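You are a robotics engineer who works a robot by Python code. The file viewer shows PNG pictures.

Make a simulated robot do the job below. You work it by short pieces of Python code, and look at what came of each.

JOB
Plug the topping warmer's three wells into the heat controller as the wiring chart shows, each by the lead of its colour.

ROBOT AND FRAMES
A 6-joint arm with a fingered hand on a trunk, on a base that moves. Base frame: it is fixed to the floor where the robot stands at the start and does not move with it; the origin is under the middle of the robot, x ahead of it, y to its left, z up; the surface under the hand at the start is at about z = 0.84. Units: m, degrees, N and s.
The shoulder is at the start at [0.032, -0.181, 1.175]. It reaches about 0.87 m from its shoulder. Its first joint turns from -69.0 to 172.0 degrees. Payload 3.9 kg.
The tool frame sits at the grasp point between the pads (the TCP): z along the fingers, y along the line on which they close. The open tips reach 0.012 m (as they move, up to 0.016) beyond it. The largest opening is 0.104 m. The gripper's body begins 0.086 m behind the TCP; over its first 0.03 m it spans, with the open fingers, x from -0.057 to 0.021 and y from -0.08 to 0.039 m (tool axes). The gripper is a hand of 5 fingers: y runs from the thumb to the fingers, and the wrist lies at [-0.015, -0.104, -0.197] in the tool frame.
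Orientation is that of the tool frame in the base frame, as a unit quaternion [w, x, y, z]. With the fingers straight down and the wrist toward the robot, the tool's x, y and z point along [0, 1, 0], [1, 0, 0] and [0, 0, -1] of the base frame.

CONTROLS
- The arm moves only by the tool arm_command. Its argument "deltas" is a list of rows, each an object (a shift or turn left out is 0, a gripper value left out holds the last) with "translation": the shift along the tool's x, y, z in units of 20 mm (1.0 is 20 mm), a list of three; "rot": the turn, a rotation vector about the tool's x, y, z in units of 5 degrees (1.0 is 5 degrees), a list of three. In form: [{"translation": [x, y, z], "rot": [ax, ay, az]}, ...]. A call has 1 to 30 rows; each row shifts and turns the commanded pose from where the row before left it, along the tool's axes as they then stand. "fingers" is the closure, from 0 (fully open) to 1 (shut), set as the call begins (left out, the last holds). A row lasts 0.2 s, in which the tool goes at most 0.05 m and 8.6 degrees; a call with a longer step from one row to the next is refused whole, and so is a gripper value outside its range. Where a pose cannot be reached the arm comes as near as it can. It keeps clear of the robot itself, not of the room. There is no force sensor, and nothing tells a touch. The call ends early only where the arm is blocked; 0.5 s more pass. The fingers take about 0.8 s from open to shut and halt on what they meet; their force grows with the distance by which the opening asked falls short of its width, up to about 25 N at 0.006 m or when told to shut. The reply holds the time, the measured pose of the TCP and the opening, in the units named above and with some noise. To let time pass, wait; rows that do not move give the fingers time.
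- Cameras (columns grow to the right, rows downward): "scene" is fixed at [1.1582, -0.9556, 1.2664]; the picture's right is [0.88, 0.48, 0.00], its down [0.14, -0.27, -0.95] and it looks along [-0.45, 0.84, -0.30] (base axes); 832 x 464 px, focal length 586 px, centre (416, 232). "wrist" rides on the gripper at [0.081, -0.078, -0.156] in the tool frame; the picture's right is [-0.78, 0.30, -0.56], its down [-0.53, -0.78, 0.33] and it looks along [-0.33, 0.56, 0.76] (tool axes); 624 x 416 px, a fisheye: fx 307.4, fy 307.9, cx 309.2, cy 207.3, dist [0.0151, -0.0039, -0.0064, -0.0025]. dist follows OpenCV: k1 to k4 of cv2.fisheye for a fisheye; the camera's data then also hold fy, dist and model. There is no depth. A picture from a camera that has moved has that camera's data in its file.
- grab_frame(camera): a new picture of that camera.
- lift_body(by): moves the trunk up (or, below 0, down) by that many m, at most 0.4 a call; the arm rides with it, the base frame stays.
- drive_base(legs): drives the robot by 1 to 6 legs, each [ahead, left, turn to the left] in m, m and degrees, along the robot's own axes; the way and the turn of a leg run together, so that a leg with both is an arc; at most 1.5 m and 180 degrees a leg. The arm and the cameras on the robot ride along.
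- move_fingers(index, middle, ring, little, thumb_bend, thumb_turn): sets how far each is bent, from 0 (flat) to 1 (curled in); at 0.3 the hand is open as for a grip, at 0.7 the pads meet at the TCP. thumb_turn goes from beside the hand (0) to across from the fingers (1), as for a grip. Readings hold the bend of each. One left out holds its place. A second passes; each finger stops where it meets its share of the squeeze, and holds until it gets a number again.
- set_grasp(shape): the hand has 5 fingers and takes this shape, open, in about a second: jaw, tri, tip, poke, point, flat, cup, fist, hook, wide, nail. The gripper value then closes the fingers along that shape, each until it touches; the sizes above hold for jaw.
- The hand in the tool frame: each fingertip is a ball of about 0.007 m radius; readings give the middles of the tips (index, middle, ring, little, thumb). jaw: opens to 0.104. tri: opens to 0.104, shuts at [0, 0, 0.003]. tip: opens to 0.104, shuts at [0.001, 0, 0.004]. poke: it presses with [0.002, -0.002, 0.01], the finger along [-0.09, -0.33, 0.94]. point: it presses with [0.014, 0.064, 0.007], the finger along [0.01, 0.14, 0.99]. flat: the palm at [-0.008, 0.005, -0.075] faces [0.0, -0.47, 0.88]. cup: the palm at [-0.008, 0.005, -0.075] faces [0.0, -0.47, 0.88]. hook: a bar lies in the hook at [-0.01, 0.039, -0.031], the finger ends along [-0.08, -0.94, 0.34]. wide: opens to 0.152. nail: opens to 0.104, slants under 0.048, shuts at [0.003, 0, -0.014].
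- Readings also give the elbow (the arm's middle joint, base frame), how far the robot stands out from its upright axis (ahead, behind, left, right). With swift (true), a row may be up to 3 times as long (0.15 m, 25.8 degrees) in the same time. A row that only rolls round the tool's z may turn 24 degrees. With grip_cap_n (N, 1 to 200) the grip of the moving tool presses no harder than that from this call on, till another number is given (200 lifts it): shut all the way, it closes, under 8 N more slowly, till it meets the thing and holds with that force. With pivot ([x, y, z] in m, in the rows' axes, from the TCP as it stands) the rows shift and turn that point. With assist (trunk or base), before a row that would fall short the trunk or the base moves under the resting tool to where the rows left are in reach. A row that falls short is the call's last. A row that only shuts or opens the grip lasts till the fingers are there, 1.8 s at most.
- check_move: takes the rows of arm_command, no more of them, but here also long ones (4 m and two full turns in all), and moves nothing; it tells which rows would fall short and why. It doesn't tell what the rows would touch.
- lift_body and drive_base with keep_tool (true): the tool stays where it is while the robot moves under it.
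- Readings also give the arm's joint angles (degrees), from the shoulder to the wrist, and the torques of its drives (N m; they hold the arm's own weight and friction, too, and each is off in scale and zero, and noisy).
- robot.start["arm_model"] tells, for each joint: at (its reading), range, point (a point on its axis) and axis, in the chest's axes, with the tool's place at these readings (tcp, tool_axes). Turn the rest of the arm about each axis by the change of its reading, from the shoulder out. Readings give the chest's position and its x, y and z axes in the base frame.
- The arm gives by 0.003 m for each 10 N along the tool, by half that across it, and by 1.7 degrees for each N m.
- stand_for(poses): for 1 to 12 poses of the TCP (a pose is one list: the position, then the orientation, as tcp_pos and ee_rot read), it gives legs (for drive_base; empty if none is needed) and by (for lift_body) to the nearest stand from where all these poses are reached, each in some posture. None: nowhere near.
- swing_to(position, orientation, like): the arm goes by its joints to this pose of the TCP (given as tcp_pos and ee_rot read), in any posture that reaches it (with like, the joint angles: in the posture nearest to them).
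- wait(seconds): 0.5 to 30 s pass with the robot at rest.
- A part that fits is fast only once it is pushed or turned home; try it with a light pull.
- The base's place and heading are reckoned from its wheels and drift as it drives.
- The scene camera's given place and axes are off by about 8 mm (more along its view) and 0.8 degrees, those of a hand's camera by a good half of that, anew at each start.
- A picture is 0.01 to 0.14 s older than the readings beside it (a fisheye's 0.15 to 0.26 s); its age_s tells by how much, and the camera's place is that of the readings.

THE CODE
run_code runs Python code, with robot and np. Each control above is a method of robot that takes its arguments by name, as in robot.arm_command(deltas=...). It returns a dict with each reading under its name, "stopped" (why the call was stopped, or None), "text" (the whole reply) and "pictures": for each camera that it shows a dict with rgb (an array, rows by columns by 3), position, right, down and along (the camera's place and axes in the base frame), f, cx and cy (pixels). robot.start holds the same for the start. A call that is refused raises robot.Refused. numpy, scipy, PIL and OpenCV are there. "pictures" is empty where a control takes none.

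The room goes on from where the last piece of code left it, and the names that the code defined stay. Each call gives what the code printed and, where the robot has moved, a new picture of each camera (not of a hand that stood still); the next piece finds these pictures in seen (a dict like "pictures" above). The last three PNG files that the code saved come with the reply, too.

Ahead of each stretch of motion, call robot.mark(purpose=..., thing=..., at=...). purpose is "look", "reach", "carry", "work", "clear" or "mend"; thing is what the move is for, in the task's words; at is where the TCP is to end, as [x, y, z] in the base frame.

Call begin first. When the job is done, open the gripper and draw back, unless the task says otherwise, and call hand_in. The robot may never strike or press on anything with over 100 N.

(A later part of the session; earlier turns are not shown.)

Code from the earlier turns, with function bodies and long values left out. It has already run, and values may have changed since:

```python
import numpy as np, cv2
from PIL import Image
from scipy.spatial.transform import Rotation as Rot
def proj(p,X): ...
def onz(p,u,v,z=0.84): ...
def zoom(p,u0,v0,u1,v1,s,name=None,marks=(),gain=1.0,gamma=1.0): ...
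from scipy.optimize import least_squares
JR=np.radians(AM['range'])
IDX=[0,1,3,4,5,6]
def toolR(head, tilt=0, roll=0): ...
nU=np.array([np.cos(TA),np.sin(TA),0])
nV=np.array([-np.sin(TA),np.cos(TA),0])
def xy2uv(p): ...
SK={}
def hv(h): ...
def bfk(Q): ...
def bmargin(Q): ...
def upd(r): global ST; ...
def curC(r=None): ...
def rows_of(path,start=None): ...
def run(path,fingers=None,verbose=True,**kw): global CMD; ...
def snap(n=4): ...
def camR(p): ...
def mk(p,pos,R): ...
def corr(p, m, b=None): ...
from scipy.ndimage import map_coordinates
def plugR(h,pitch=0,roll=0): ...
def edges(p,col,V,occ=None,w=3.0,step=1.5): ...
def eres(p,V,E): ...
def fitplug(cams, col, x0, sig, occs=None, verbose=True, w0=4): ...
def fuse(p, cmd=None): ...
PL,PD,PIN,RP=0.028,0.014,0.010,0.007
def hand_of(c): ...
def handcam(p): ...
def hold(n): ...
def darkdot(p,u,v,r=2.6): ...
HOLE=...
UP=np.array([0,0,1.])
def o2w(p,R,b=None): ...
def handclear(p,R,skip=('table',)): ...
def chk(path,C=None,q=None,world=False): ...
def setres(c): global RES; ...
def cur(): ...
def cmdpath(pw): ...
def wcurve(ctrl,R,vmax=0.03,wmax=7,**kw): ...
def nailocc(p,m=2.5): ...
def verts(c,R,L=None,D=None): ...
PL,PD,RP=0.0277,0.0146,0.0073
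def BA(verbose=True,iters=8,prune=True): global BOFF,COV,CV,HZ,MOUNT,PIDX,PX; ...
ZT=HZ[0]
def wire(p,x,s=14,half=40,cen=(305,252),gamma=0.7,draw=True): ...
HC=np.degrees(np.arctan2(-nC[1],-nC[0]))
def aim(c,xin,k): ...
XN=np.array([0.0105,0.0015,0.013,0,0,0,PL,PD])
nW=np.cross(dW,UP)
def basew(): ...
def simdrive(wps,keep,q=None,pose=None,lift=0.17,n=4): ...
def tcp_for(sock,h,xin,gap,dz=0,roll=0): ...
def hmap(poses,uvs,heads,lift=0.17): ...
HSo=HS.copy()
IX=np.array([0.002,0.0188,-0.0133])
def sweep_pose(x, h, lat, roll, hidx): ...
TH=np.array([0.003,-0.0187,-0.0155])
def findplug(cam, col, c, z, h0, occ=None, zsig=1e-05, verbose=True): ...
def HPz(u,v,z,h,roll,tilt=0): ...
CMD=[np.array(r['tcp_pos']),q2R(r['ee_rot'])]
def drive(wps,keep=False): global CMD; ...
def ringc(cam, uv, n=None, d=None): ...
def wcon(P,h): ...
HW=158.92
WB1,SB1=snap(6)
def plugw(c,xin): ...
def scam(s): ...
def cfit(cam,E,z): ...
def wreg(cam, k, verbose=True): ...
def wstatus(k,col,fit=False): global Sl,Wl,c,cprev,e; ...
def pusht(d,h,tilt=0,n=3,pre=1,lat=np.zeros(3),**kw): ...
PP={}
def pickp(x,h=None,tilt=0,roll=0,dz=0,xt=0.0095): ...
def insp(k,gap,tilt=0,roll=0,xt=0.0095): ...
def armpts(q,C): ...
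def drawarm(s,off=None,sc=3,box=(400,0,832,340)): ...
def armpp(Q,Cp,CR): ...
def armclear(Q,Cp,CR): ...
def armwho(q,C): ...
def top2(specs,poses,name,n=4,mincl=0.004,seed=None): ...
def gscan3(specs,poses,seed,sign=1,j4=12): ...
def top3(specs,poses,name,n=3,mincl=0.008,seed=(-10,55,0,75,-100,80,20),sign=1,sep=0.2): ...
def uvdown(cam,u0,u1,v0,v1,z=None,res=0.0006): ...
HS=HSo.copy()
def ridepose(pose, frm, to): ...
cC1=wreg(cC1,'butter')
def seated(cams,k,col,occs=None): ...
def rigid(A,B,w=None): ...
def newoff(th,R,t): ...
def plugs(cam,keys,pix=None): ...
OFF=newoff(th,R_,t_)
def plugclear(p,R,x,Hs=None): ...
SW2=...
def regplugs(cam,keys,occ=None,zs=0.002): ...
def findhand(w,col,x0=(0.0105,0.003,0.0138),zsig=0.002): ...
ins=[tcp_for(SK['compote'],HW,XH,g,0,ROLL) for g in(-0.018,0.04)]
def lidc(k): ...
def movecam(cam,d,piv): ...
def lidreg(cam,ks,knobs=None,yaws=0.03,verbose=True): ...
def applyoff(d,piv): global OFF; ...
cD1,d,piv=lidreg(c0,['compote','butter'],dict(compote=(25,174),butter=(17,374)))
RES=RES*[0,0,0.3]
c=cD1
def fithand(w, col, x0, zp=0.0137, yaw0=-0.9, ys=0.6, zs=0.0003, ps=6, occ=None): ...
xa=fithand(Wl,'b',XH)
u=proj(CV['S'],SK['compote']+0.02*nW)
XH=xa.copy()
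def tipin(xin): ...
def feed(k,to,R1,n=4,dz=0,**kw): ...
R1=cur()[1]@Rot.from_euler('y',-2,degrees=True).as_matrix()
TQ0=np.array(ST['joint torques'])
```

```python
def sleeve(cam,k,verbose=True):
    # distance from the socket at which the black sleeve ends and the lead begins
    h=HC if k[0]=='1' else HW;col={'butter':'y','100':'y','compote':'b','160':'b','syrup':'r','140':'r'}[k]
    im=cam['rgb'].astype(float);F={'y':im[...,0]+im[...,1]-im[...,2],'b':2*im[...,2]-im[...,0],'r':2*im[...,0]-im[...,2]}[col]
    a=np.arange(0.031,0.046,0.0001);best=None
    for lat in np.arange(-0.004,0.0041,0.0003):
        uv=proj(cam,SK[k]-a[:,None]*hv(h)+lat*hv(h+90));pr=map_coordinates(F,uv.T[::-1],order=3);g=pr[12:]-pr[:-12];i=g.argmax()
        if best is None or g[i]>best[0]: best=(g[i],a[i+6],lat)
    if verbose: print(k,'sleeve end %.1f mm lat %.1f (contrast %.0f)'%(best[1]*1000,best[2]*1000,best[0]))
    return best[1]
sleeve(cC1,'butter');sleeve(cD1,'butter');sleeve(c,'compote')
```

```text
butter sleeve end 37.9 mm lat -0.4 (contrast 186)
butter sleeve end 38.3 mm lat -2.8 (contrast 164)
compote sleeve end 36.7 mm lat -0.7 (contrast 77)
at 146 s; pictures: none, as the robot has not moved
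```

```python
robot.mark(purpose='work',thing='light pull on the blue plug in COMPOTE',at=(cur()[0]-0.012*hv(HW)).round(3).tolist())
r=pusht(-0.012,HW,0,n=3,pre=0,fingers=1,grip_cap_n=10)
wstatus('compote','b');print('tq',np.array(ST['joint torques'])-TQ0);sleeve(c,'compote')
# stands for the red plugs and SYRUP, computed while standing
xB=PP['redB'];hR=xB[3]
pswR=[sweep_pose(xB,hR,*s_) for s_ in(SW2[-1],SW2[2],SW2[0])];pfin=(pswR[0][0],toolR(hR-10))
insS=[tcp_for(SK['syrup'],HW,XN,g,0,29) for g in(-0.018,0.05)]
fs=[(u,v,h,l) for u in(0.915,0.95,0.99) for v in np.arange(-0.3,0.35,0.025) for h in range(-160,-85,2) for l in(0.17,0.12,0.07)]
top3(fs,pswR+[pfin,(pswR[2][0]+0.08*UP,pswR[2][1])],'redB',n=5,sep=0.1)
top3(fs,pswR+[pfin,(pswR[2][0]+0.08*UP,pswR[2][1])]+insS+[pickp(PP['redA'])],'redB+syrup+redA',n=5,sep=0.06,mincl=0.003)
```

```text
t 146.6 stop None tcp [0.9262 0.0028 0.8679] err mm [-3.   0.2 -0.1] rot err [ 0.    0.2  -0.05] open 0.007
   joints [-20.3, 66.0, 0.0, 91.4, -118.6, 78.1, -2.2] tq [4.01, 11.28, 0.62, 3.62, 1.16, 0.61, -0.01]
wreg n -3.2 d -0.4 z 0.8 48 114 0.0790148989737588
lag 5.6 d [-5.3  1.8  1.5]
tip: in 12.4 left -0.8 up 4.3 mm; yaw -1.2 pitch 6.2
tq [-0.01 -2.15  0.18  1.12  0.37  0.53 -0.1 ]
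compote sleeve end 37.9 mm lat 2.3 (contrast 85)
redB hand 0.048 warmer 17
   u0.915 v0.10 h-108 l0.17 [38. 42. 42. 41. 37.] lid0 21 0.017 [  3.  47.  52. -88.  65.  86.]
   u0.915 v0.00 h-118 l0.17 [43. 45. 40. 44. 36.] lid0 21 0.016 [ -2.  47.  61. -89.  68.  84.]
   u0.950 v-0.12 h-130 l0.17 [38. 40. 38. 41. 34.] lid0 21 0.014 [  1.  47.  56. -91.  77.  73.]
   u0.915 v-0.25 h-144 l0.17 [32. 35. 34. 40. 32.] lid0 21 0.014 [ -1.  45.  63. -95.  83.  67.]
   u0.915 v0.20 h-100 l0.12 [34. 36. 37. 37. 31.] knob0 18 0.018 [ 10.  52.  48. -87.  67.  92.]
redB+syrup+redA hand -0.005 warmer 10
   u0.915 v0.13 h-110 l0.17 [33. 40. 38. 39. 30. 28. 32. 28.] lid0 21 0.017 [ 14.  42.  45. -96.  69.  85.]
   u0.915 v0.05 h-118 l0.17 [42. 40. 35. 44. 28. 26. 33. 36.] lid0 21 0.017 [  9.  41.  54. -98.  71.  85.]
   u0.950 v0.00 h-124 l0.17 [34. 37. 33. 41. 25. 27. 30. 25.] lid0 21 0.015 [  15.   40.   46. -101.   76.   77.]
   u0.915 v-0.05 h-130 l0.17 [38. 35. 31. 45. 23. 26. 30. 36.] lid0 21 0.015 [   8.   39.   59. -102.   77.   81.]
   u0.915 v0.23 h-104 l0.12 [25. 31. 33. 33. 24. 25. 23. 23.] knob0 18 0.016 [  26.   44.   37. -100.   71.   89.]
at 147 s; pictures: scene, wrist, a.png, b.png
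```

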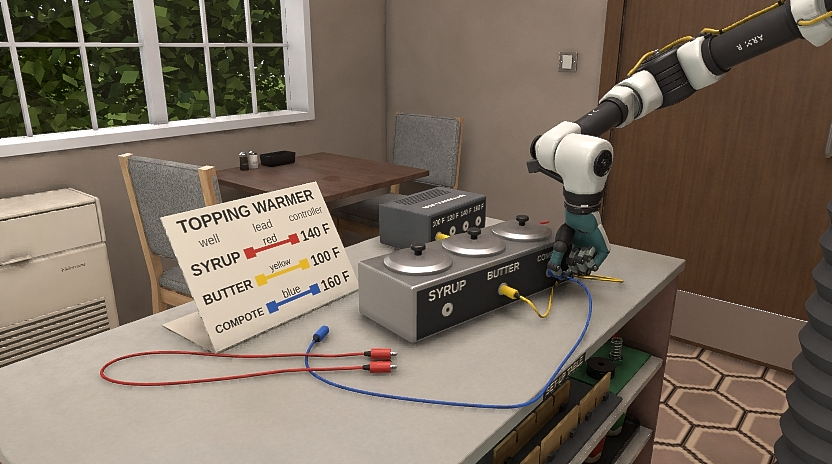

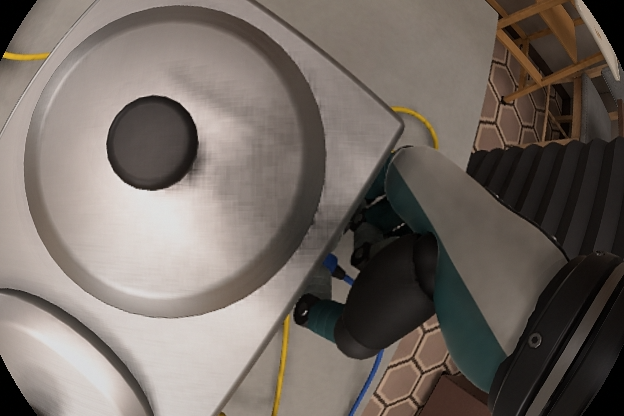

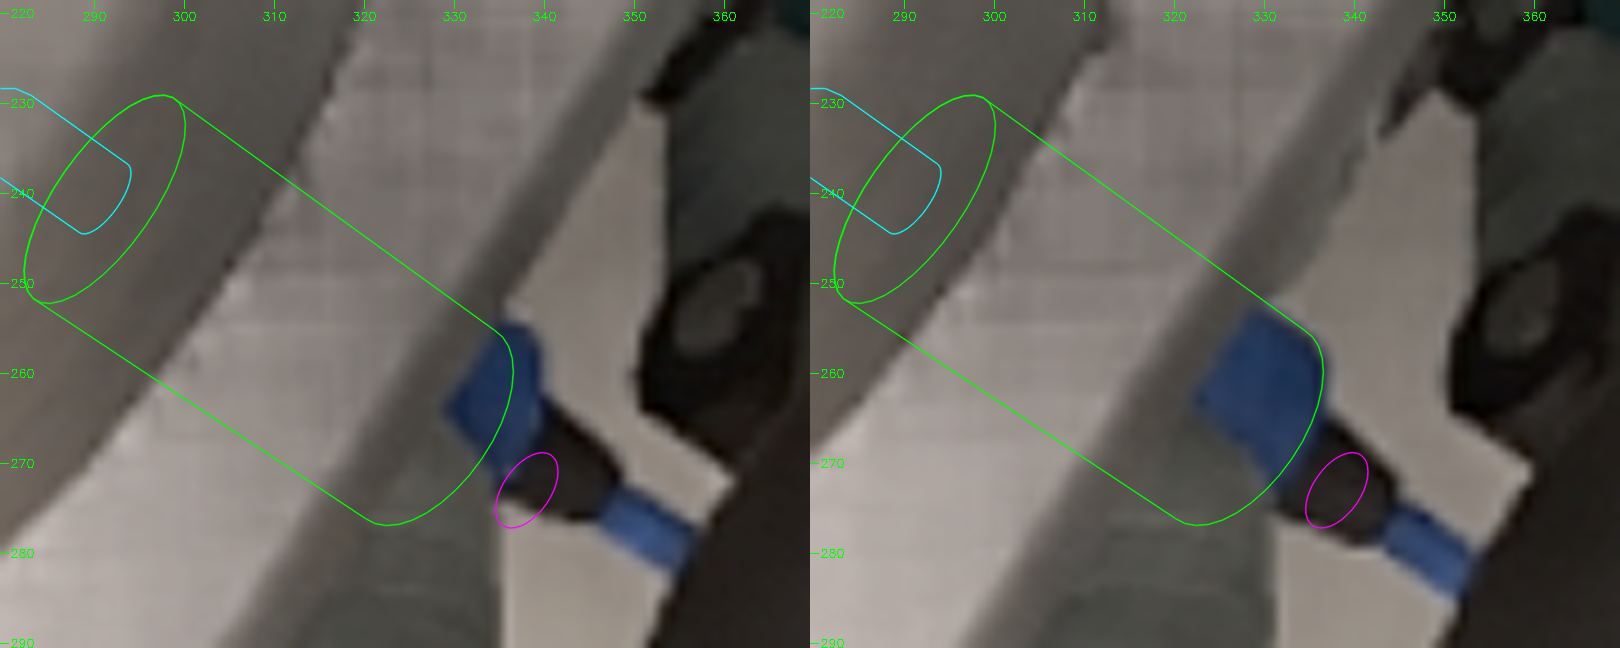

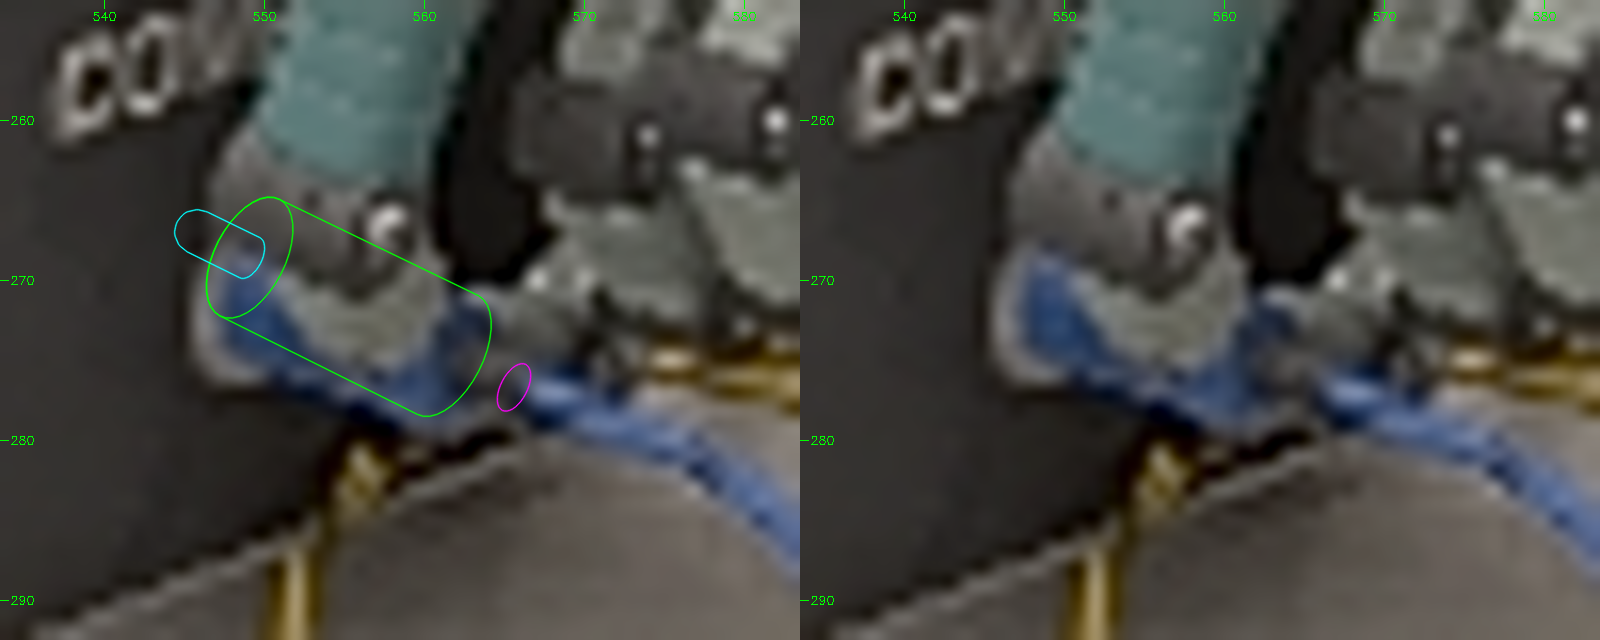

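```python
SR=(0.92,0.05,-118)
H1=HPz(0.43,-0.20,0.965,hR+2,18);hmap([H1],[SR[:2]],np.arange(-109,-128,-3))
h0=ridepose(H1,basew(),SR);print(xy2uv(h0[0]))
robot.mark(purpose='clear',thing='let go of the blue plug in COMPOTE',at=h0[0].round(3).tolist())
r=pusht(0.004,HW,0,n=1,pre=0,fingers=1,grip_cap_n=10)
r=run(hold(2),fingers=0.74,grip_cap_n=200);HS[:11]=HSo[:11]
p0,R0=cur();path=wcurve([p0-0.045*R0[:,2]-0.004*hv(HW),p0-0.12*R0[:,2]-0.03*hv(HW),h0[0]+0.03*UP,h0[0]],h0[1],vmax=0.03,wmax=8.3,rs=(0.15,1));qs=chk(path)
print([round(float(handclear(*o2w(*x))[0]),3) for x in path]);print(np.degrees(qs[::2,IDX]).round())
simdrive([tuple(basew()),SR],False,q=qs[-1],n=4)
if r['opening']>0.02 and bmargin(qs).min()>8:
    r=run(path,fingers=0.78)
WD2,SD2=snap(4);zoom(SD2,480,245,640,335,9,'a.png');
```

```text
-109 -112 -115 -118 -121 -124 -127
 0.92  0.05    5   21   29   27   23   19   16 [   2.   60.   85. -104.   81.  117.]
[0.5257 0.0755]
t 147.0 stop None tcp [0.9262 0.0029 0.8676] err mm [ 0.8 -0.9 -0.4] rot err [-0.01 -0.11  0.15] open 0.0069
   joints [-20.2, 65.9, 0.0, 91.0, -118.3, 78.0, -2.7] tq [4.24, 14.14, 0.5, 0.86, 0.27, 0.3, 0.13]
t 148.4 stop None tcp [0.9263 0.0025 0.8673] err mm [ 0.9 -1.3 -0.7] rot err [-0.03 -0.02  0.  ] open 0.0282
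   joints [-20.3, 66.0, 0.0, 90.8, -118.3, 77.8, -2.8] tq [4.0, 12.4, 0.46, 2.02, 0.77, 0.19, 0.05]
n 19 margin 27 arm 0.106 ik 0.0060 hand 0.003 warmer #10 at row 0 end [   8.   54.   84. -110.   87.  116.]
[0.003, 0.014, 0.028, 0.035, 0.041, 0.047, 0.052, 0.058, 0.063, 0.067, 0.072, 0.076, 0.08, 0.084, 0.087, 0.09, 0.091, 0.09, 0.087]
[[ -23.   69.   92. -115.   76.   -1.]
 [ -37.   88.   99.  -99.   63.   14.]
 [ -28.   83.  100.  -98.   72.   28.]
 [ -26.   83.   99.  -93.   73.   41.]
 [ -17.   75.   97.  -96.   81.   55.]
 [ -10.   70.   95.  -98.   85.   69.]
 [  -3.   65.   92. -100.   87.   83.]
 [   2.   61.   89. -103.   88.   97.]
 [   7.   57.   86. -107.   88.  111.]
 [   8.   54.   84. -110.   87.  116.]]
base [0.98 0.28] -115 gap 0.385 hand [0.504 0.01  0.967] h 34 [   8.   54.   84. -110.   87.  116.] m 28 e 0.000 arm 0.15 hand 0.081
base [0.96 0.2 ] -116 gap 0.365 hand [ 0.48  -0.059  0.967] h 34 [   8.   54.   84. -110.   87.  116.] m 28 e 0.000 arm 0.15 hand 0.073
base [0.94 0.13] -117 gap 0.345 hand [ 0.456 -0.128  0.967] h 33 [   8.   54.   84. -110.   87.  116.] m 28 e 0.000 arm 0.15 hand 0.064
base [0.92 0.05] -118 gap 0.323 hand [ 0.43  -0.196  0.967] h 32 [   8.   54.   84. -110.   87.  116.] m 28 e 0.000 arm 0.15 hand 0.080
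t 149.6 stop None tcp [0.9439 0.0144 0.9123] err mm [-15.3 132.3 -53.6] rot err [  1.34  13.42 118.64] open 0.0221
   joints [-41.2, 92.3, 0.0, 98.8, -96.5, 57.5, 13.7] tq [5.82, 10.59, 0.4, -0.4, 0.73, 0.37, -0.04]
time_s: 149.6
tcp_pos: [0.9439, 0.0144, 0.9123]
ee_rot: [-0.071, 0.186, 0.95, -0.24]
opening: 0.0221
shape: nail
bend: [0.72, 0.93, 0.95, 0.96, 0.5, 1.0]
fingertips: [[0.0017, 0.0183, -0.0137], [-0.0093, -0.0039, -0.0475], [-0.0241, -0.0064, -0.055], [-0.0357, -0.0085, -0.0619], [0.0029, -0.0197, -0.0141]]
joint angles: [-41.2, 92.3, 0.0, 98.8, -96.5, 57.5, 13.7]
joint torques: [5.82, 10.59, 0.4, -0.4, 0.73, 0.37, -0.04]
elbow: [0.9787, 0.2368, 1.3361]
out of reach, approached as far as the arm can: row 3 (row 3: the arm can't take that pose from this posture; short by 0.005 m and 2.0 degrees)
joints allow a turn about the tool's z of: [0.0, -50.0]
trunk travel left (down, up): [-0.451, 0.006]
robot x, y, heading: [1.4704, 0.0857, -111.7]
stands out: [0.319, 0.322, 0.284, 0.578]
chest position: [1.4756, 0.1137, 1.3484]
chest axes: [[-0.368, -0.9298, -0.0003], [0.9298, -0.368, 0.0041], [-0.0039, 0.0013, 1.0]]
at 150 s; pictures: scene, wrist, a.png
```

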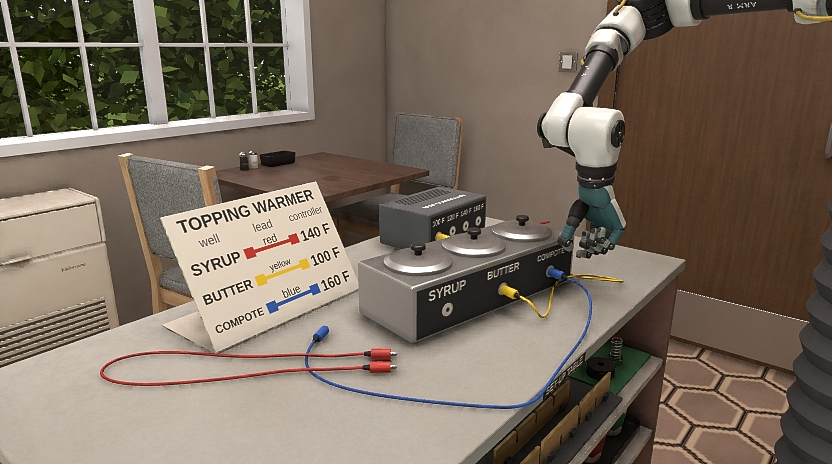

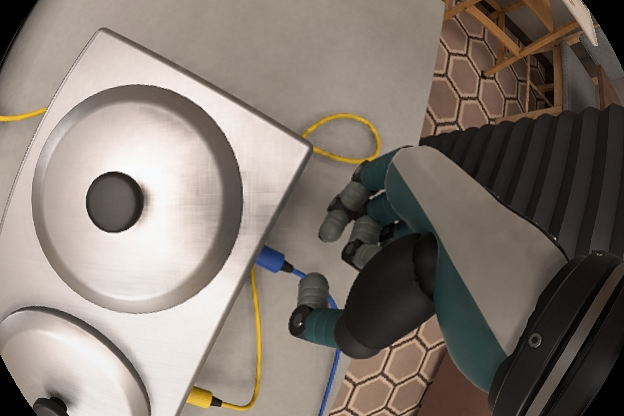

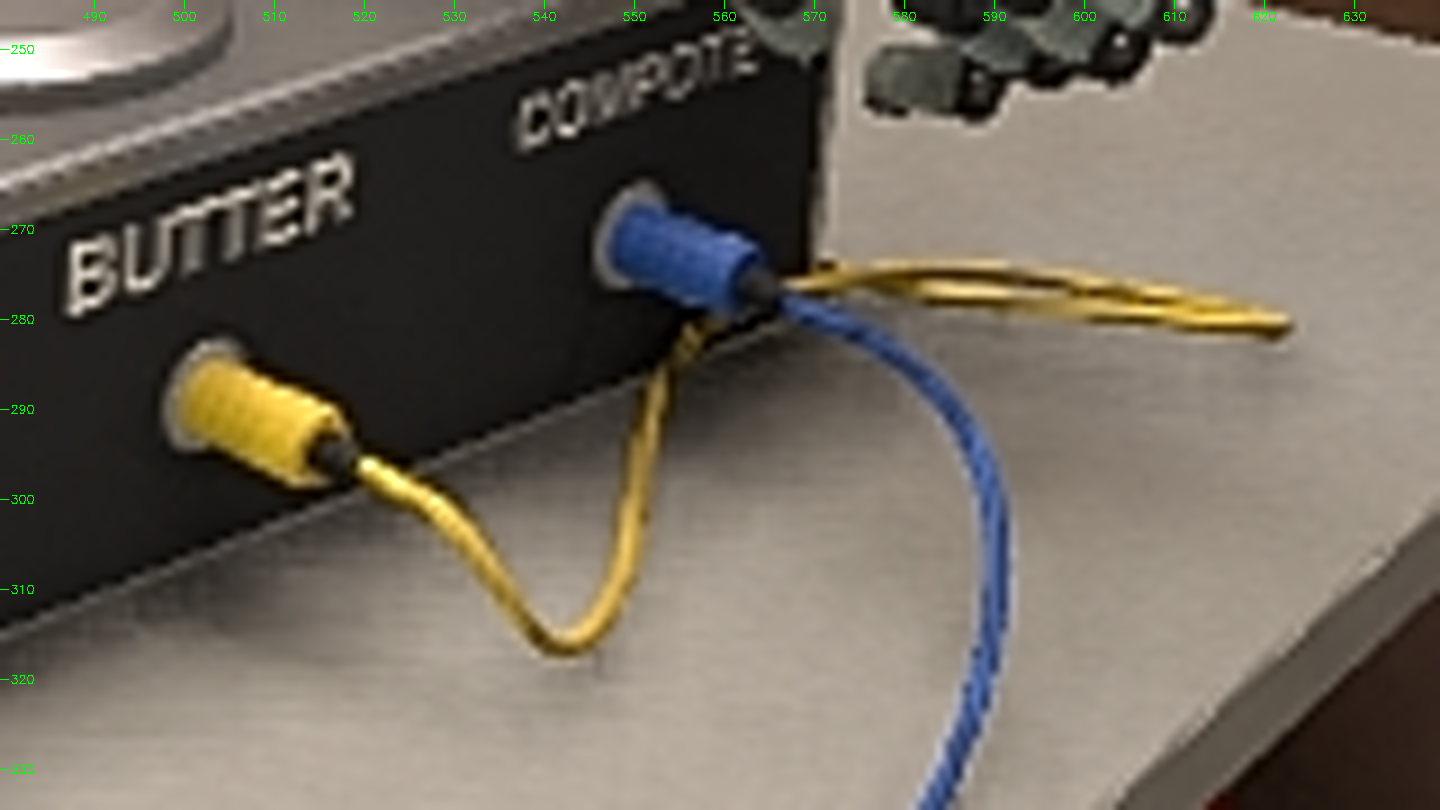

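```python
def okpath(path,m=6):
    qs=chk(path);ql=quality2(qs);t=robot.check_move(deltas=rows_of(path[:30]))['text'];print('quality',ql.round().astype(int).tolist(),'|',t.split('\n')[0][:150])
    return t.startswith('every row') and ql[2:].min()>m if len(ql)>2 else t.startswith('every row')
def quality2(Q):
    m=np.degrees(np.minimum(Q-JR[:,0],JR[:,1]-Q));m[:,2]=999;m[:,3]=np.minimum(np.degrees(Q[:,3])-12,144-np.degrees(Q[:,3]))
    return np.minimum(m.min(1),np.linalg.svd(bfk(Q)[2],compute_uv=False)[:,-1]*600)
p0,R0=cur();path=wcurve([p0-0.04*nV+0.02*UP+0.015*nU,h0[0]+0.005*UP+0.02*nV,h0[0]],h0[1],vmax=0.03,wmax=8.3,rs=(0.1,1))
print([round(float(handclear(*o2w(*x))[0]),3) for x in path])
if okpath(path):
    r=run(path,fingers=0.78)
    if not r['stopped'] and 'short' not in r['text']:
        robot.mark(purpose='reach',thing='red lead, the outer plug',at=pswR[0][0].round(3).tolist())
        r=drive([SR])
        WE1,SE1=snap(6);Image.fromarray(WE1['rgb']).resize((1248,832),Image.BICUBIC).save('a.png')
```

```text
[0.031, 0.042, 0.047, 0.051, 0.054, 0.057, 0.06, 0.062, 0.064, 0.067, 0.069, 0.072, 0.075, 0.078, 0.081, 0.084, 0.086, 0.087]
n 18 margin 9 arm 0.146 ik 0.0000 hand 0.031 warmer #9 at row 0 end [-57. 120.  91. -24.  27.  89.]
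quality [17, 14, 13, 12, 11, 11, 11, 10, 10, 10, 10, 10, 10, 10, 10, 10, 10, 9] | every row is in reach
t 154.2 stop None tcp [ 0.9572 -0.118   0.9663] err mm [-2.  -0.1  0.4] rot err [-0.03 -0.19  0.06] open 0.0221
   joints [8.2, 54.3, 0.0, 84.6, -109.3, 86.8, 115.8] tq [8.02, 12.44, 0.57, 4.0, 1.22, -0.17, 0.09]
[[0.315, -0.0, -3.39]]
t 157.0 stopped None tcp [0.8219, -0.3716, 0.9673] q [-0.15, 0.942, 0.297, -0.046] open 0.0221
 joints [8.1, 54.3, 0.0, 84.7, -109.3, 86.8, 115.8] base [1.3457, -0.2004, -115.3] trunk [-0.452, 0.005]
base [   0.9199    0.0524 -118.2103] hand [ 0.4279 -0.1958]
at 157 s; pictures: scene, wrist, a.png
```

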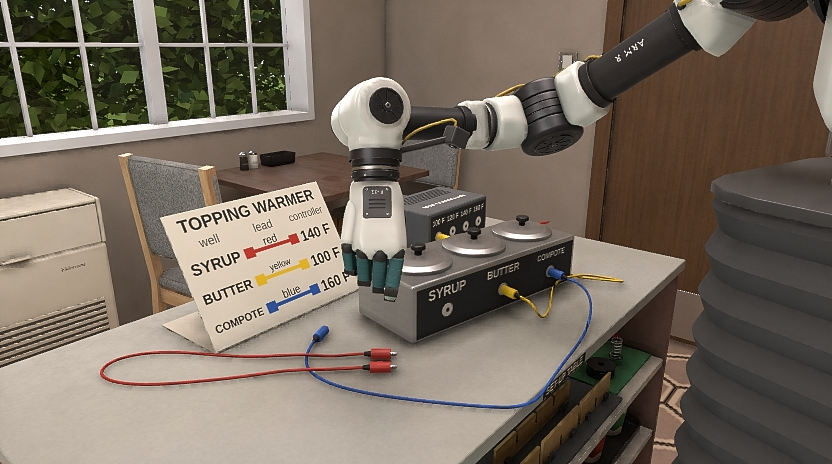

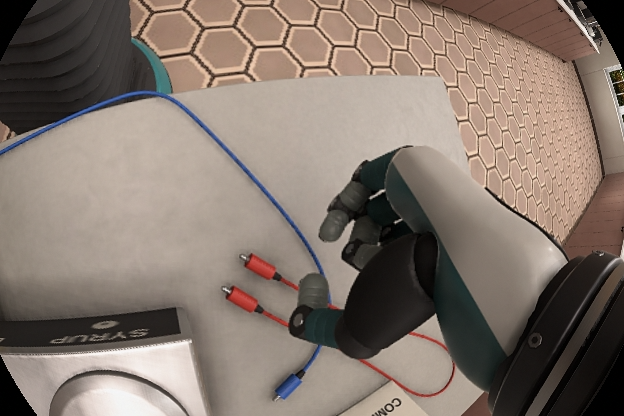

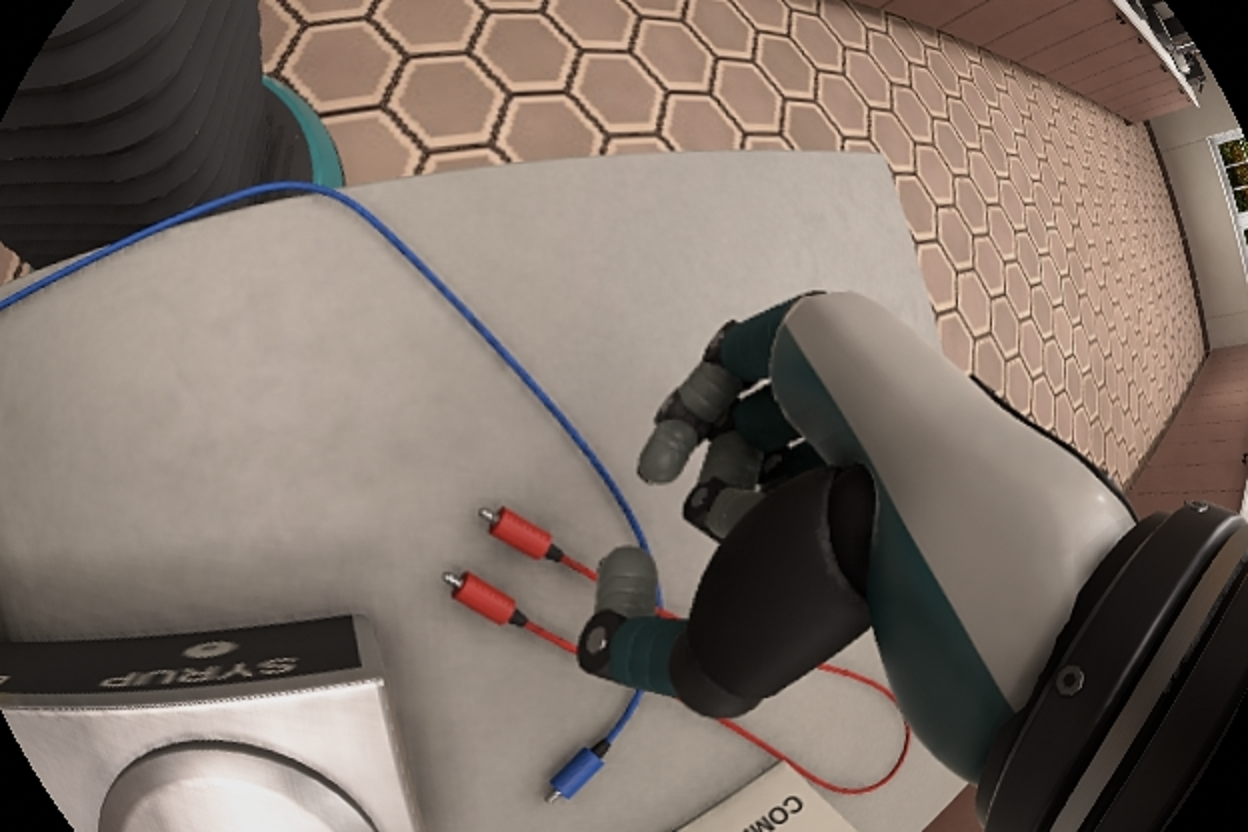

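```python
cS=scam(SE1)
for k in('redA','redB','blue1'):
    x=findplug(cS,k[0],PP[k][:3],ZT+PD/2,PP[k][3],verbose=False);print('scene',k,x[:4].round(4),'old',PP[k][:4].round(4))
    if k=='blue1': b1s=x
c0=corr(fuse(WE1),MOUNT,OFF)
pix=dict(redA=(241.5,299),redB=(260,266),blue1=(289,386));F_=plugs(c0,pix,pix)
ru=ringc(c0,(105,325));rs=onz(c0,*ru,0.881)
th,R_,t_=rigid([F_['redA'][:3],F_['redB'][:3],F_['blue1'][:3],rs],[PP['redA'][:3],PP['redB'][:3],b1s[:3],SK['syrup']],[1,1,0.5,2])
OFF=newoff(th,R_,t_);cE1=corr(fuse(WE1),MOUNT,OFF);print(basew());F_=plugs(cE1,pix,pix);setres(cE1)
Image.fromarray(uvdown(cE1,0.1,0.65,-0.6,0.1,res=0.0005)).save('a.png')
```

```text
scene redA [ 0.7505 -0.3244  0.8482 26.1916] old [ 0.7493 -0.3213  0.8482 30.7429]
scene redB [ 0.7693 -0.3559  0.8482 28.4486] old [ 0.7696 -0.3558  0.8482 30.0323]
scene blue1 [  0.6401  -0.3185   0.8482 103.8057] old [ 0.6445 -0.3166  0.8482 99.1134]
redA [ 0.7545 -0.3258  0.8482 28.9909] [ 0.3883 -0.1688]
redB [ 0.7733 -0.3567  0.8482 32.0785] [ 0.4129 -0.1954]
blue1 [  0.6429  -0.3196   0.8482 103.3255] [ 0.2778 -0.185 ]
rigid yaw -1.24 shift [-3.   0.3] res [[1.2, -3.9], [-1.0, -0.7], [-1.0, 1.9], [0.1, 1.8]]
[   0.9205    0.0406 -119.4501]
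redA [ 0.7505 -0.3252  0.8482 27.7559] [ 0.3843 -0.1691]
redB [ 0.7686 -0.3565  0.8482 30.8408] [ 0.4083 -0.1961]
blue1 [  0.6391  -0.3166   0.8482 102.0979] [ 0.2734 -0.1828]
RES [-0.   0.9 -0.5] rot [-0.03  0.06  0.05]
at 157 s; pictures: a.png
```

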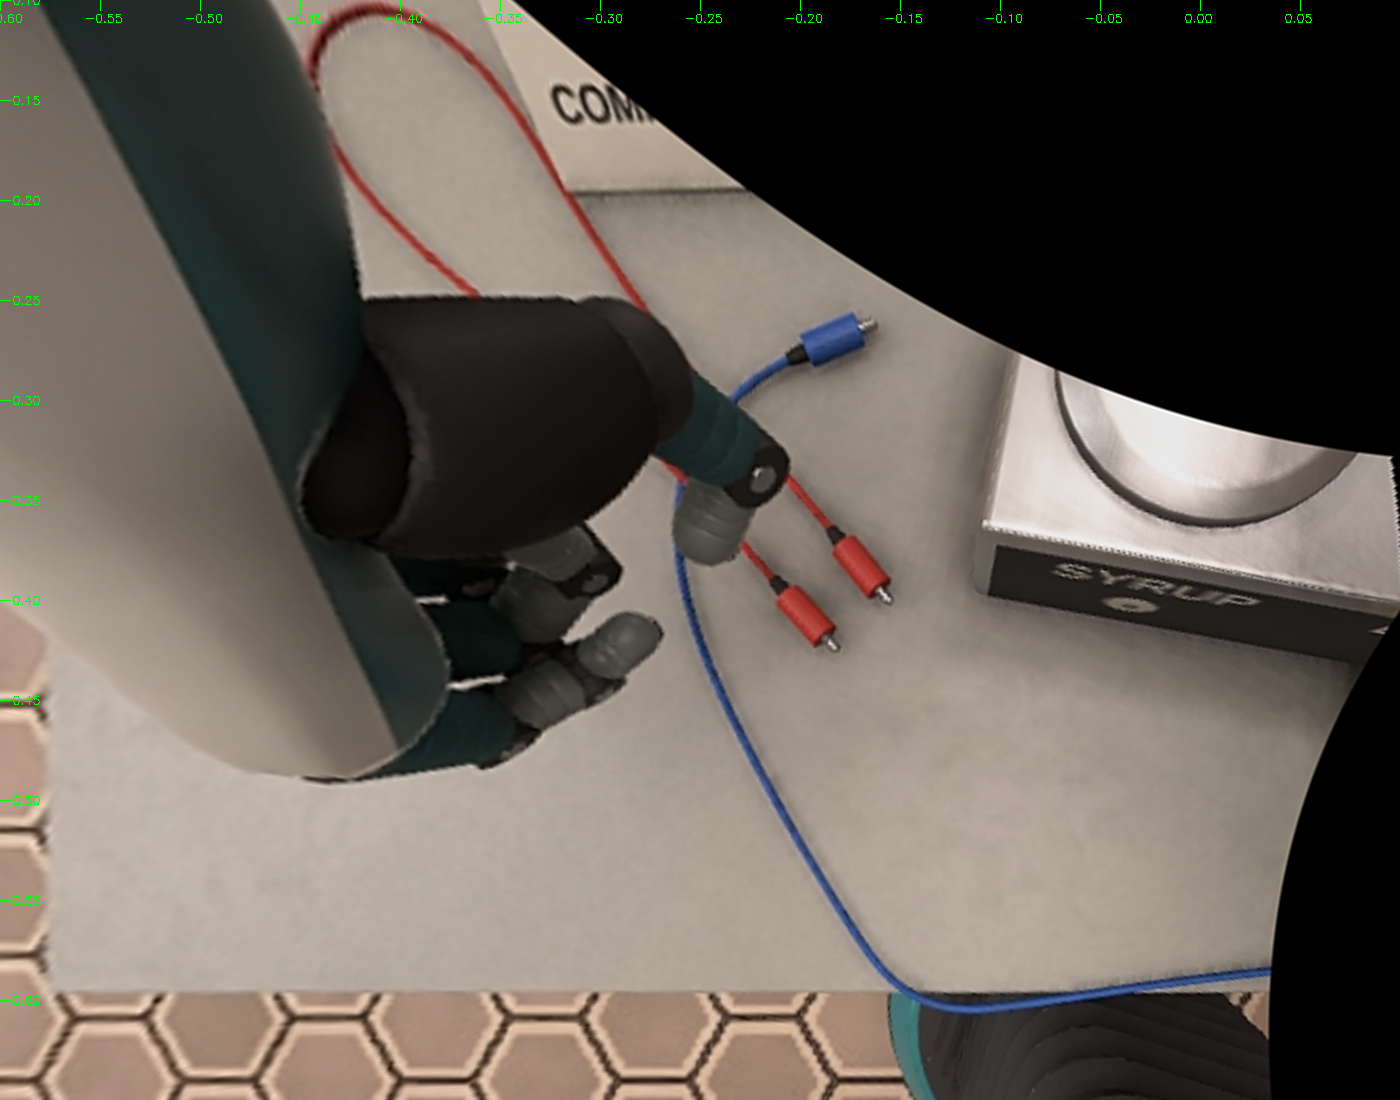

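```python
for k in F_: PP[k]=F_[k].copy()
RES=RES*0.5
xB=PP['redB'];hR=xB[3]
def swp(x,lat,roll,hidx,dh=0,xt=0.0105):
    h=x[3];R=toolR(h+dh,0,roll);yv=toolR(h)[:,1];p=np.array([x[0],x[1],0])-(xt-0.003)*hv(h)-lat*yv-(R@TH)*[1,1,0];p[2]=ZT+hidx-(R@IX)[2];return p,R
SW3=[(0.011,21,0.022,0),(0.012,19,0.011,0),(0.0108,14,0.0082,-1),(0.0065,9,0.0078,-3),(0.001,4.5,0.0078,-6),(-0.004,1.5,0.0075,-9),(-0.0075,0,0.0068,-11)]
for s_ in SW3:
    ps=swp(xB,*s_);print(s_,[round(float(1000*plugclear(*ps,PP[k])),1) for k in('redB','redA')],handclear(*ps))
ps=swp(xB,*SW3[0]);path=wcurve([ps[0]+0.05*UP,ps[0]],ps[1],vmax=0.025,rs=(0,0.7))
if okpath(path+cmdpath([swp(xB,*s_) for s_ in SW3[1:]])):
    r=run(path,fingers=0.78);print(r['fingertips'])
    WE2,SE2=snap(6);cE2=corr(fuse(WE2,CMD),MOUNT,OFF);c3=regplugs(cE2,['redB','redA'],nailocc(WE2));print('vs cmd',(hand_of(c3)[0]-o2w(*CMD)[0])*1000)
    Image.fromarray(np.hstack([wire(c3,PP[k],12,30,cen=proj(c3,PP[k][:3])) for k in('redB','redA')])).save('b.png')
```

```text
(0.011, 21, 0.022, 0) [13.1, 22.9] (np.float64(0.055137929381822784), 'warmer', 2)
(0.012, 19, 0.011, 0) [6.8, 12.9] (np.float64(0.05407626059433514), 'warmer', 2)
(0.0108, 14, 0.0082, -1) [1.5, 8.1] (np.float64(0.053451990372301375), 'warmer', 2)
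(0.0065, 9, 0.0078, -3) [-4.2, 6.0] (np.float64(0.05447483329837173), 'warmer', 2)
(0.001, 4.5, 0.0078, -6) [-8.0, 4.3] (np.float64(0.05605362848102298), 'warmer', 2)
(-0.004, 1.5, 0.0075, -9) [-8.5, 3.8] (np.float64(0.05537616360272332), 'warmer', 17)
(-0.0075, 0, 0.0068, -11) [-8.7, 4.5] (np.float64(0.052961761640507976), 'warmer', 17)
n 13 margin 28 arm 0.012 ik 0.0001 hand 0.053 warmer #17 at row 12 end [  7.  42.  57. -97.  65.  94.]
quality [28, 29, 29, 31, 32, 34, 34, 37, 39, 42, 44, 44, 44] | every row is in reach
t 158.8 stop None tcp [ 0.7983 -0.3779  0.8571] err mm [-1.  -1.  -0.3] rot err [ 0.03 -0.05 -0.2 ] open 0.0221
   joints [12.0, 42.3, 0.0, 66.7, -123.1, 80.6, 102.4] tq [10.67, 11.26, 0.62, 5.02, 1.18, -0.12, 0.09]
[[0.0017, 0.0183, -0.0137], [-0.0093, -0.0039, -0.0475], [-0.0241, -0.0064, -0.055], [-0.0357, -0.0085, -0.0619], [0.0029, -0.0197, -0.0141]]
shift [-0.1  2.6  4. ] sd [0.1 0.1 0.3] [73, 75]
vs cmd [-0.4014  2.4153  3.4944]
at 159 s; pictures: scene, wrist, b.png
```

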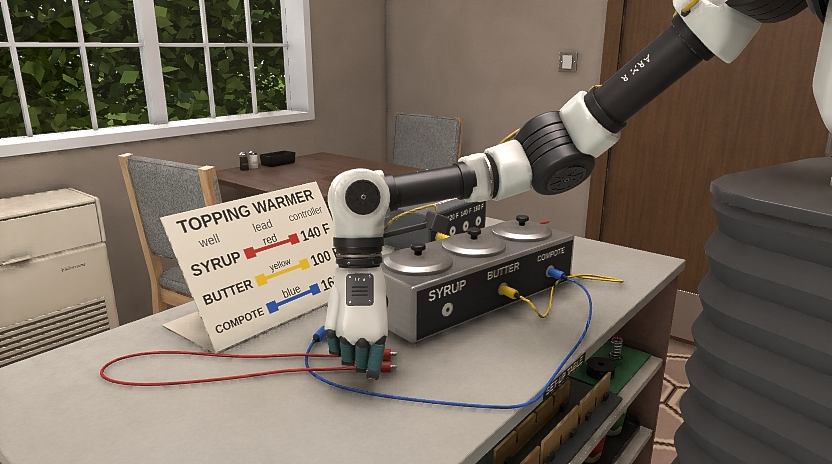

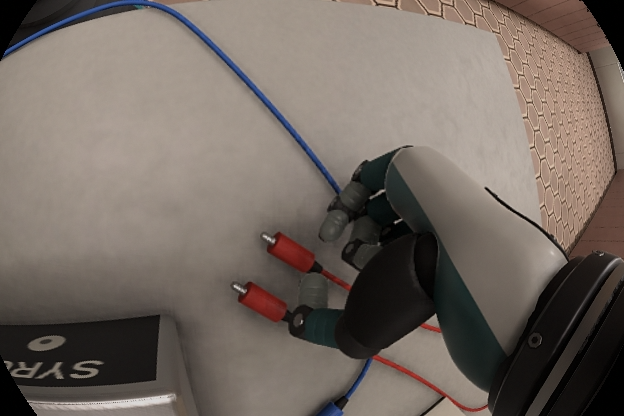

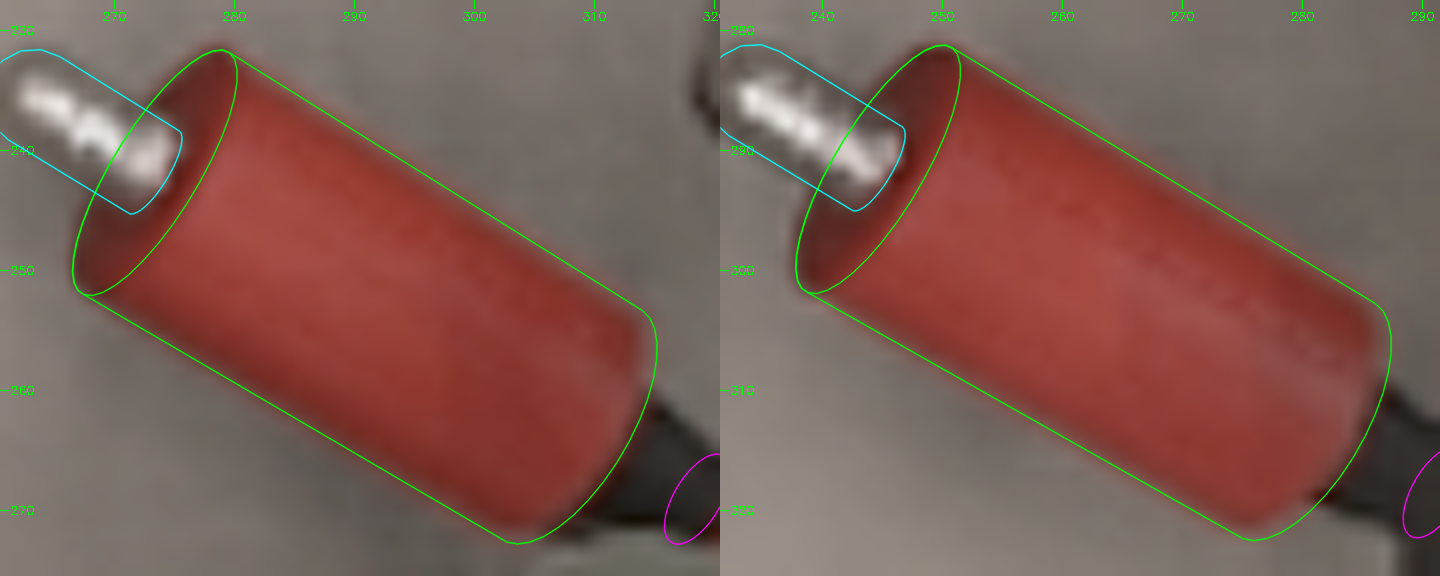

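```python
def pcen(cam,k,occ=None):
    x=fitplug([cam],k[0],[*onz(cam,*proj(c3,PP[k][:3]),ZT+PD/2),PP[k][3],0,0,PL,PD],[.005,.005,1e-5,5,.01,.01,.002,.002],[occ],False);return proj(cam,x[:3]),x
obs=[]
for k in('redA','redB'):
    u,x=pcen(cE2,k,nailocc(WE2));obs.append((PP[k][:3],u));print(k,x.round(4))
ru2=ringc(cE2,(46,343));obs.append((onz(cE1,*ru,0.881),ru2));print(ru2,obs[-1][0],SK['syrup'])
def f(d):
    c_=mk(cE2,cE2['position']+d[:3],Rot.from_rotvec(d[3:]).as_matrix()@camR(cE2))
    return np.r_[np.concatenate([proj(c_,X)-u for X,u in obs])/0.4,d[:3]/0.003,d[3:]/np.radians(0.2)]
s=least_squares(f,np.zeros(6),x_scale=0.001);print((s.x[:3]*1000).round(1),np.degrees(s.x[3:]).round(2),s.fun.round(1),np.sqrt(np.diag(np.linalg.inv(s.jac.T@s.jac)))[:3]*1000)
c3b=mk(cE2,cE2['position']+s.x[:3],Rot.from_rotvec(s.x[3:]).as_matrix()@camR(cE2));print('vs cmd',(hand_of(c3b)[0]-o2w(*CMD)[0])*1000)
ms=[]
for cc in(cE2,c3b):
    hp,hR_=hand_of(cc);tp=np.array(ST['fingertips'])@hR_.T+hp;ms.append(proj(CV['S'],tp[0]));print(tp[0])
zoom(SE2,330,330,410,390,14,'a.png',marks=ms,gamma=0.8);
```

```text
redA [ 0.7522 -0.3273  0.8482 27.7242  0.0001  0.      0.0271  0.0143]
redB [ 0.7697 -0.358   0.8482 30.312   0.      0.      0.0274  0.0143]
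[ 45.7778 342.3943] [ 0.8007 -0.21    0.881 ] [ 0.8006 -0.2118  0.881 ]
[0.4 2.5 4.4] [ 0.03  0.06 -0.1 ] [ 0.6  0.3 -0.4 -0.  -0.2 -0.2  0.1  0.8  1.5  0.2  0.3 -0.5] [0.5849 0.6956 0.4027]
vs cmd [-0.1889  2.5087  3.9311]
[ 0.7724 -0.3814  0.8632]
[ 0.7725 -0.3787  0.8675]
at 159 s; pictures: a.png
```

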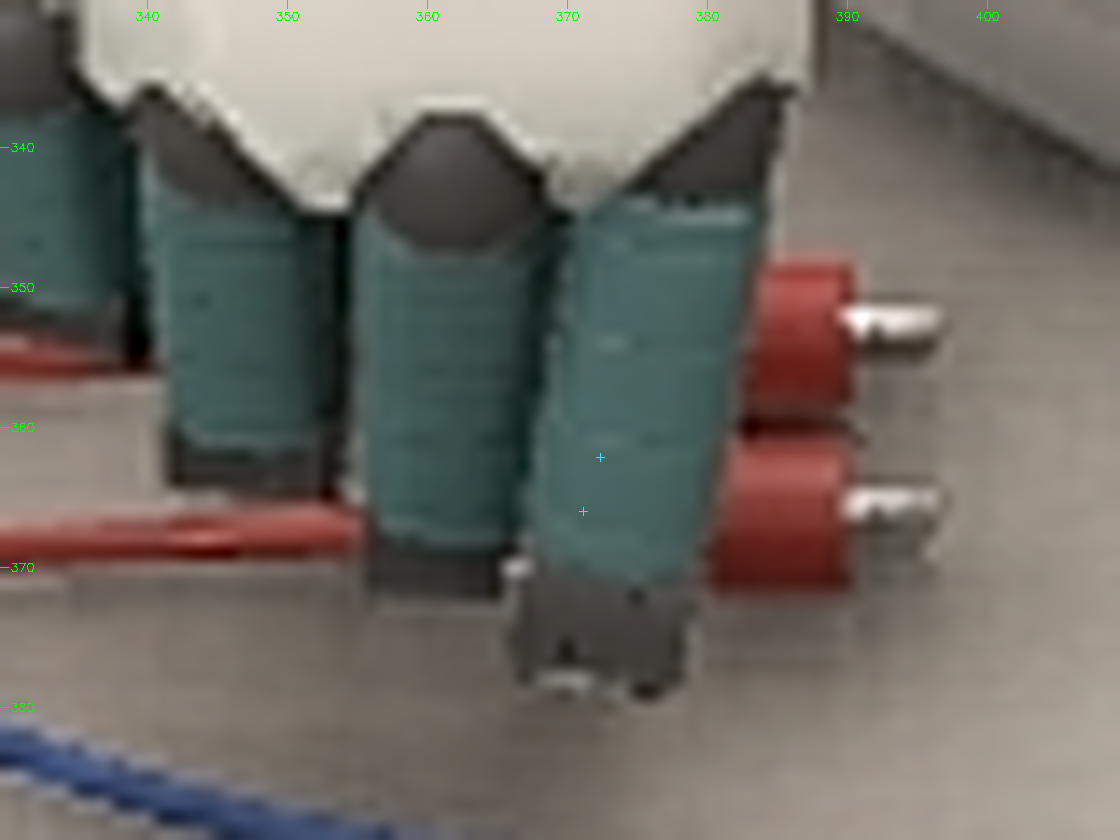

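```python
def solve(cam,obs,ts=(0.004,0.004,0.003),rs=(0.2,0.2,1.0)):
    def cc(d): return mk(cam,cam['position']+d[:3],Rot.from_rotvec(d[3:]).as_matrix()@camR(cam))
    f=lambda d:np.r_[np.concatenate([(proj(cc(d),X)-u)/s_ for X,u,s_ in obs]),d[:3]/ts,d[3:]/np.radians(rs)]
    s=least_squares(f,np.zeros(6),x_scale=0.001,loss='soft_l1');print('d',(s.x[:3]*1000).round(1),np.degrees(s.x[3:]).round(2),'res',s.fun[:-6].round(1),'sd',(np.sqrt(np.diag(np.linalg.inv(s.jac.T@s.jac)))[:3]*1000).round(1));return cc(s.x)
XB=np.array([0.7695,-0.3558,0.8482])
# top corners of the warmer's right end, from the first near view
print(zoom(WE2,140,300,210,416,7,'a.png',gamma=0.8).shape,zoom(WE1,150,295,220,416,7,'b.png',gamma=0.8).shape)
xs_A=findplug(cS,'r',PP['redA'][:3],ZT+PD/2,28,verbose=False)
for nm_,cam,o in(('WE1',cE1,[(XB,proj(cE1,PP['redB'][:3]),0.5),(SK['syrup'],ru,0.5),(b1s[:3],proj(cE1,PP['blue1'][:3]),1.2),(xs_A[:3],proj(cE1,PP['redA'][:3]),1.0)]),('WE2',cE2,[(XB,obs[1][1],0.7),(SK['syrup'],ru2,0.7),(xs_A[:3],obs[0][1],1.5)])):
    print(nm_);cc_=solve(cam,o)
print('vs cmd',(hand_of(cc_)[0]-o2w(*CMD)[0])*1000)
for u in((444,76.5),(300,77.5),(215,88)): print('edge WE1',xy2uv(onz(cE1,*u,ZT)))
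print(xy2uv(onz(cE2,496,32,ZT)))
```

```text
(812, 490, 3) (847, 490, 3)
WE1
d [-0.4 -0.2 -4.1] [0.01 0.03 0.21] res [-0.5 -0.1  0.3 -0.3  1.4  0.1 -0.3  1.2] sd [1.  1.1 1.2]
WE2
d [0.1 2.7 1.5] [0.02 0.01 0.06] res [-0.1 -0.3 -0.  -0.   0.1  1.3] sd [0.7 0.8 0.7]
vs cmd [-0.2536  2.4401  0.9942]
edge WE1 [ 0.5968 -0.5883]
edge WE1 [ 0.5966 -0.3025]
edge WE1 [ 0.5948 -0.2008]
[ 0.5966 -0.5806]
at 159 s; pictures: a.png, b.png
```

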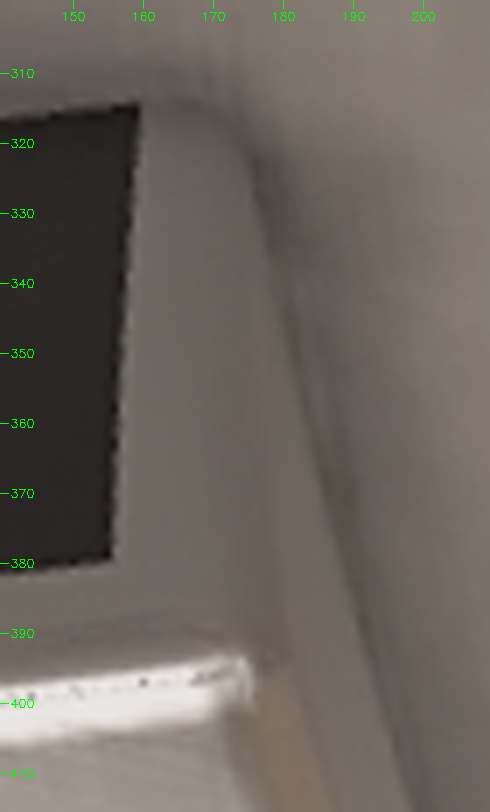

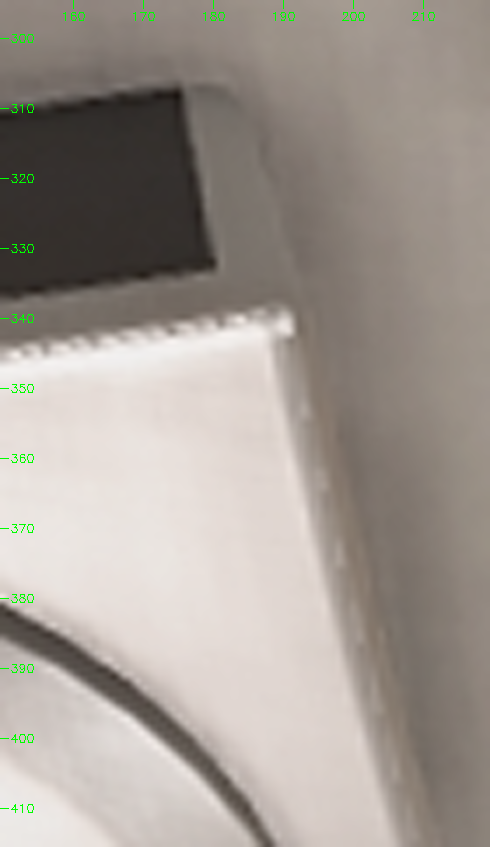

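```python
cE2=cc_;setres(cE2);RES[2]+=0.0005
for k in('redA','redB'): PP[k]=findplug(cE2,'r',PP[k][:3],ZT+PD/2,PP[k][3],nailocc(WE2))
xB=PP['redB'];path=cmdpath([swp(xB,*s_) for s_ in SW3[1:]]);qs=chk(path);print([armwho(q_,o2w(*curC())) for q_ in qs[-2:]])
r=run(path,fingers=0.78);print(r['fingertips'])
WE3,SE3=snap(6);cE3=corr(fuse(WE3,CMD),MOUNT,OFF)
xa=findhand(WE3,'r',(0.0105,0.003,0.0142),0.0003);Image.fromarray(wire(handcam(WE3),xa,9,60,cen=(310,258))).save('a.png');zoom(SE3,280,170,480,400,4,'b.png');
c4=regplugs(cE3,['redA'],None,0.001);print('vs cur',(hand_of(c4)[0]-cur()[0])*1000)
```

```text
RES [-0.3  2.4  1. ] rot [ 0.05 -0.01 -0.06]
fit [ 0.7516 -0.3249  0.8482 27.8292  0.0001 -0.      0.0277  0.0146] sd [0.0001 0.0001 0.     0.3311 0.01   0.01   0.     0.    ] [(77, 0.38)]
fit [ 0.7693 -0.3558  0.8482 30.3318  0.     -0.      0.0277  0.0146] sd [0.0001 0.0001 0.     0.3487 0.01   0.01   0.     0.    ] [(71, 0.33)]
n 6 margin 33 arm 0.011 ik 0.0001 hand 0.053 warmer #17 at row 5 end [  6.  42.  58. -97.  64.  95.]
[('knob0', 19, np.float64(0.017)), ('knob0', 19, np.float64(0.011))]
t 160.4 stop None tcp [ 0.8091 -0.4001  0.8322] err mm [-2.1 -0.  -0.7] rot err [ 0.16 -0.2  -0.05] open 0.0225
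   joints [6.1, 41.9, 0.0, 58.1, -97.3, 64.3, 95.1] tq [7.26, 9.93, 0.69, 4.25, 1.01, -0.13, 0.06]
[[0.0037, 0.0186, -0.0144], [-0.0093, -0.0039, -0.0475], [-0.0241, -0.0064, -0.055], [-0.0357, -0.0085, -0.0619], [0.002, -0.019, -0.0149]]
fit [ 0.0112  0.0038  0.0146  2.451  -0.     -0.      0.0277  0.0146] sd [0.0002 0.0002 0.0004 0.3627 0.01   0.01   0.     0.    ] [(73, 0.25)]
shift [ 0.9  3.5 -0.4] sd [0.2 0.1 0.4] [91]
vs cur [ 0.4409  1.1972 -2.1827]
at 161 s; pictures: scene, wrist, a.png, b.png
```

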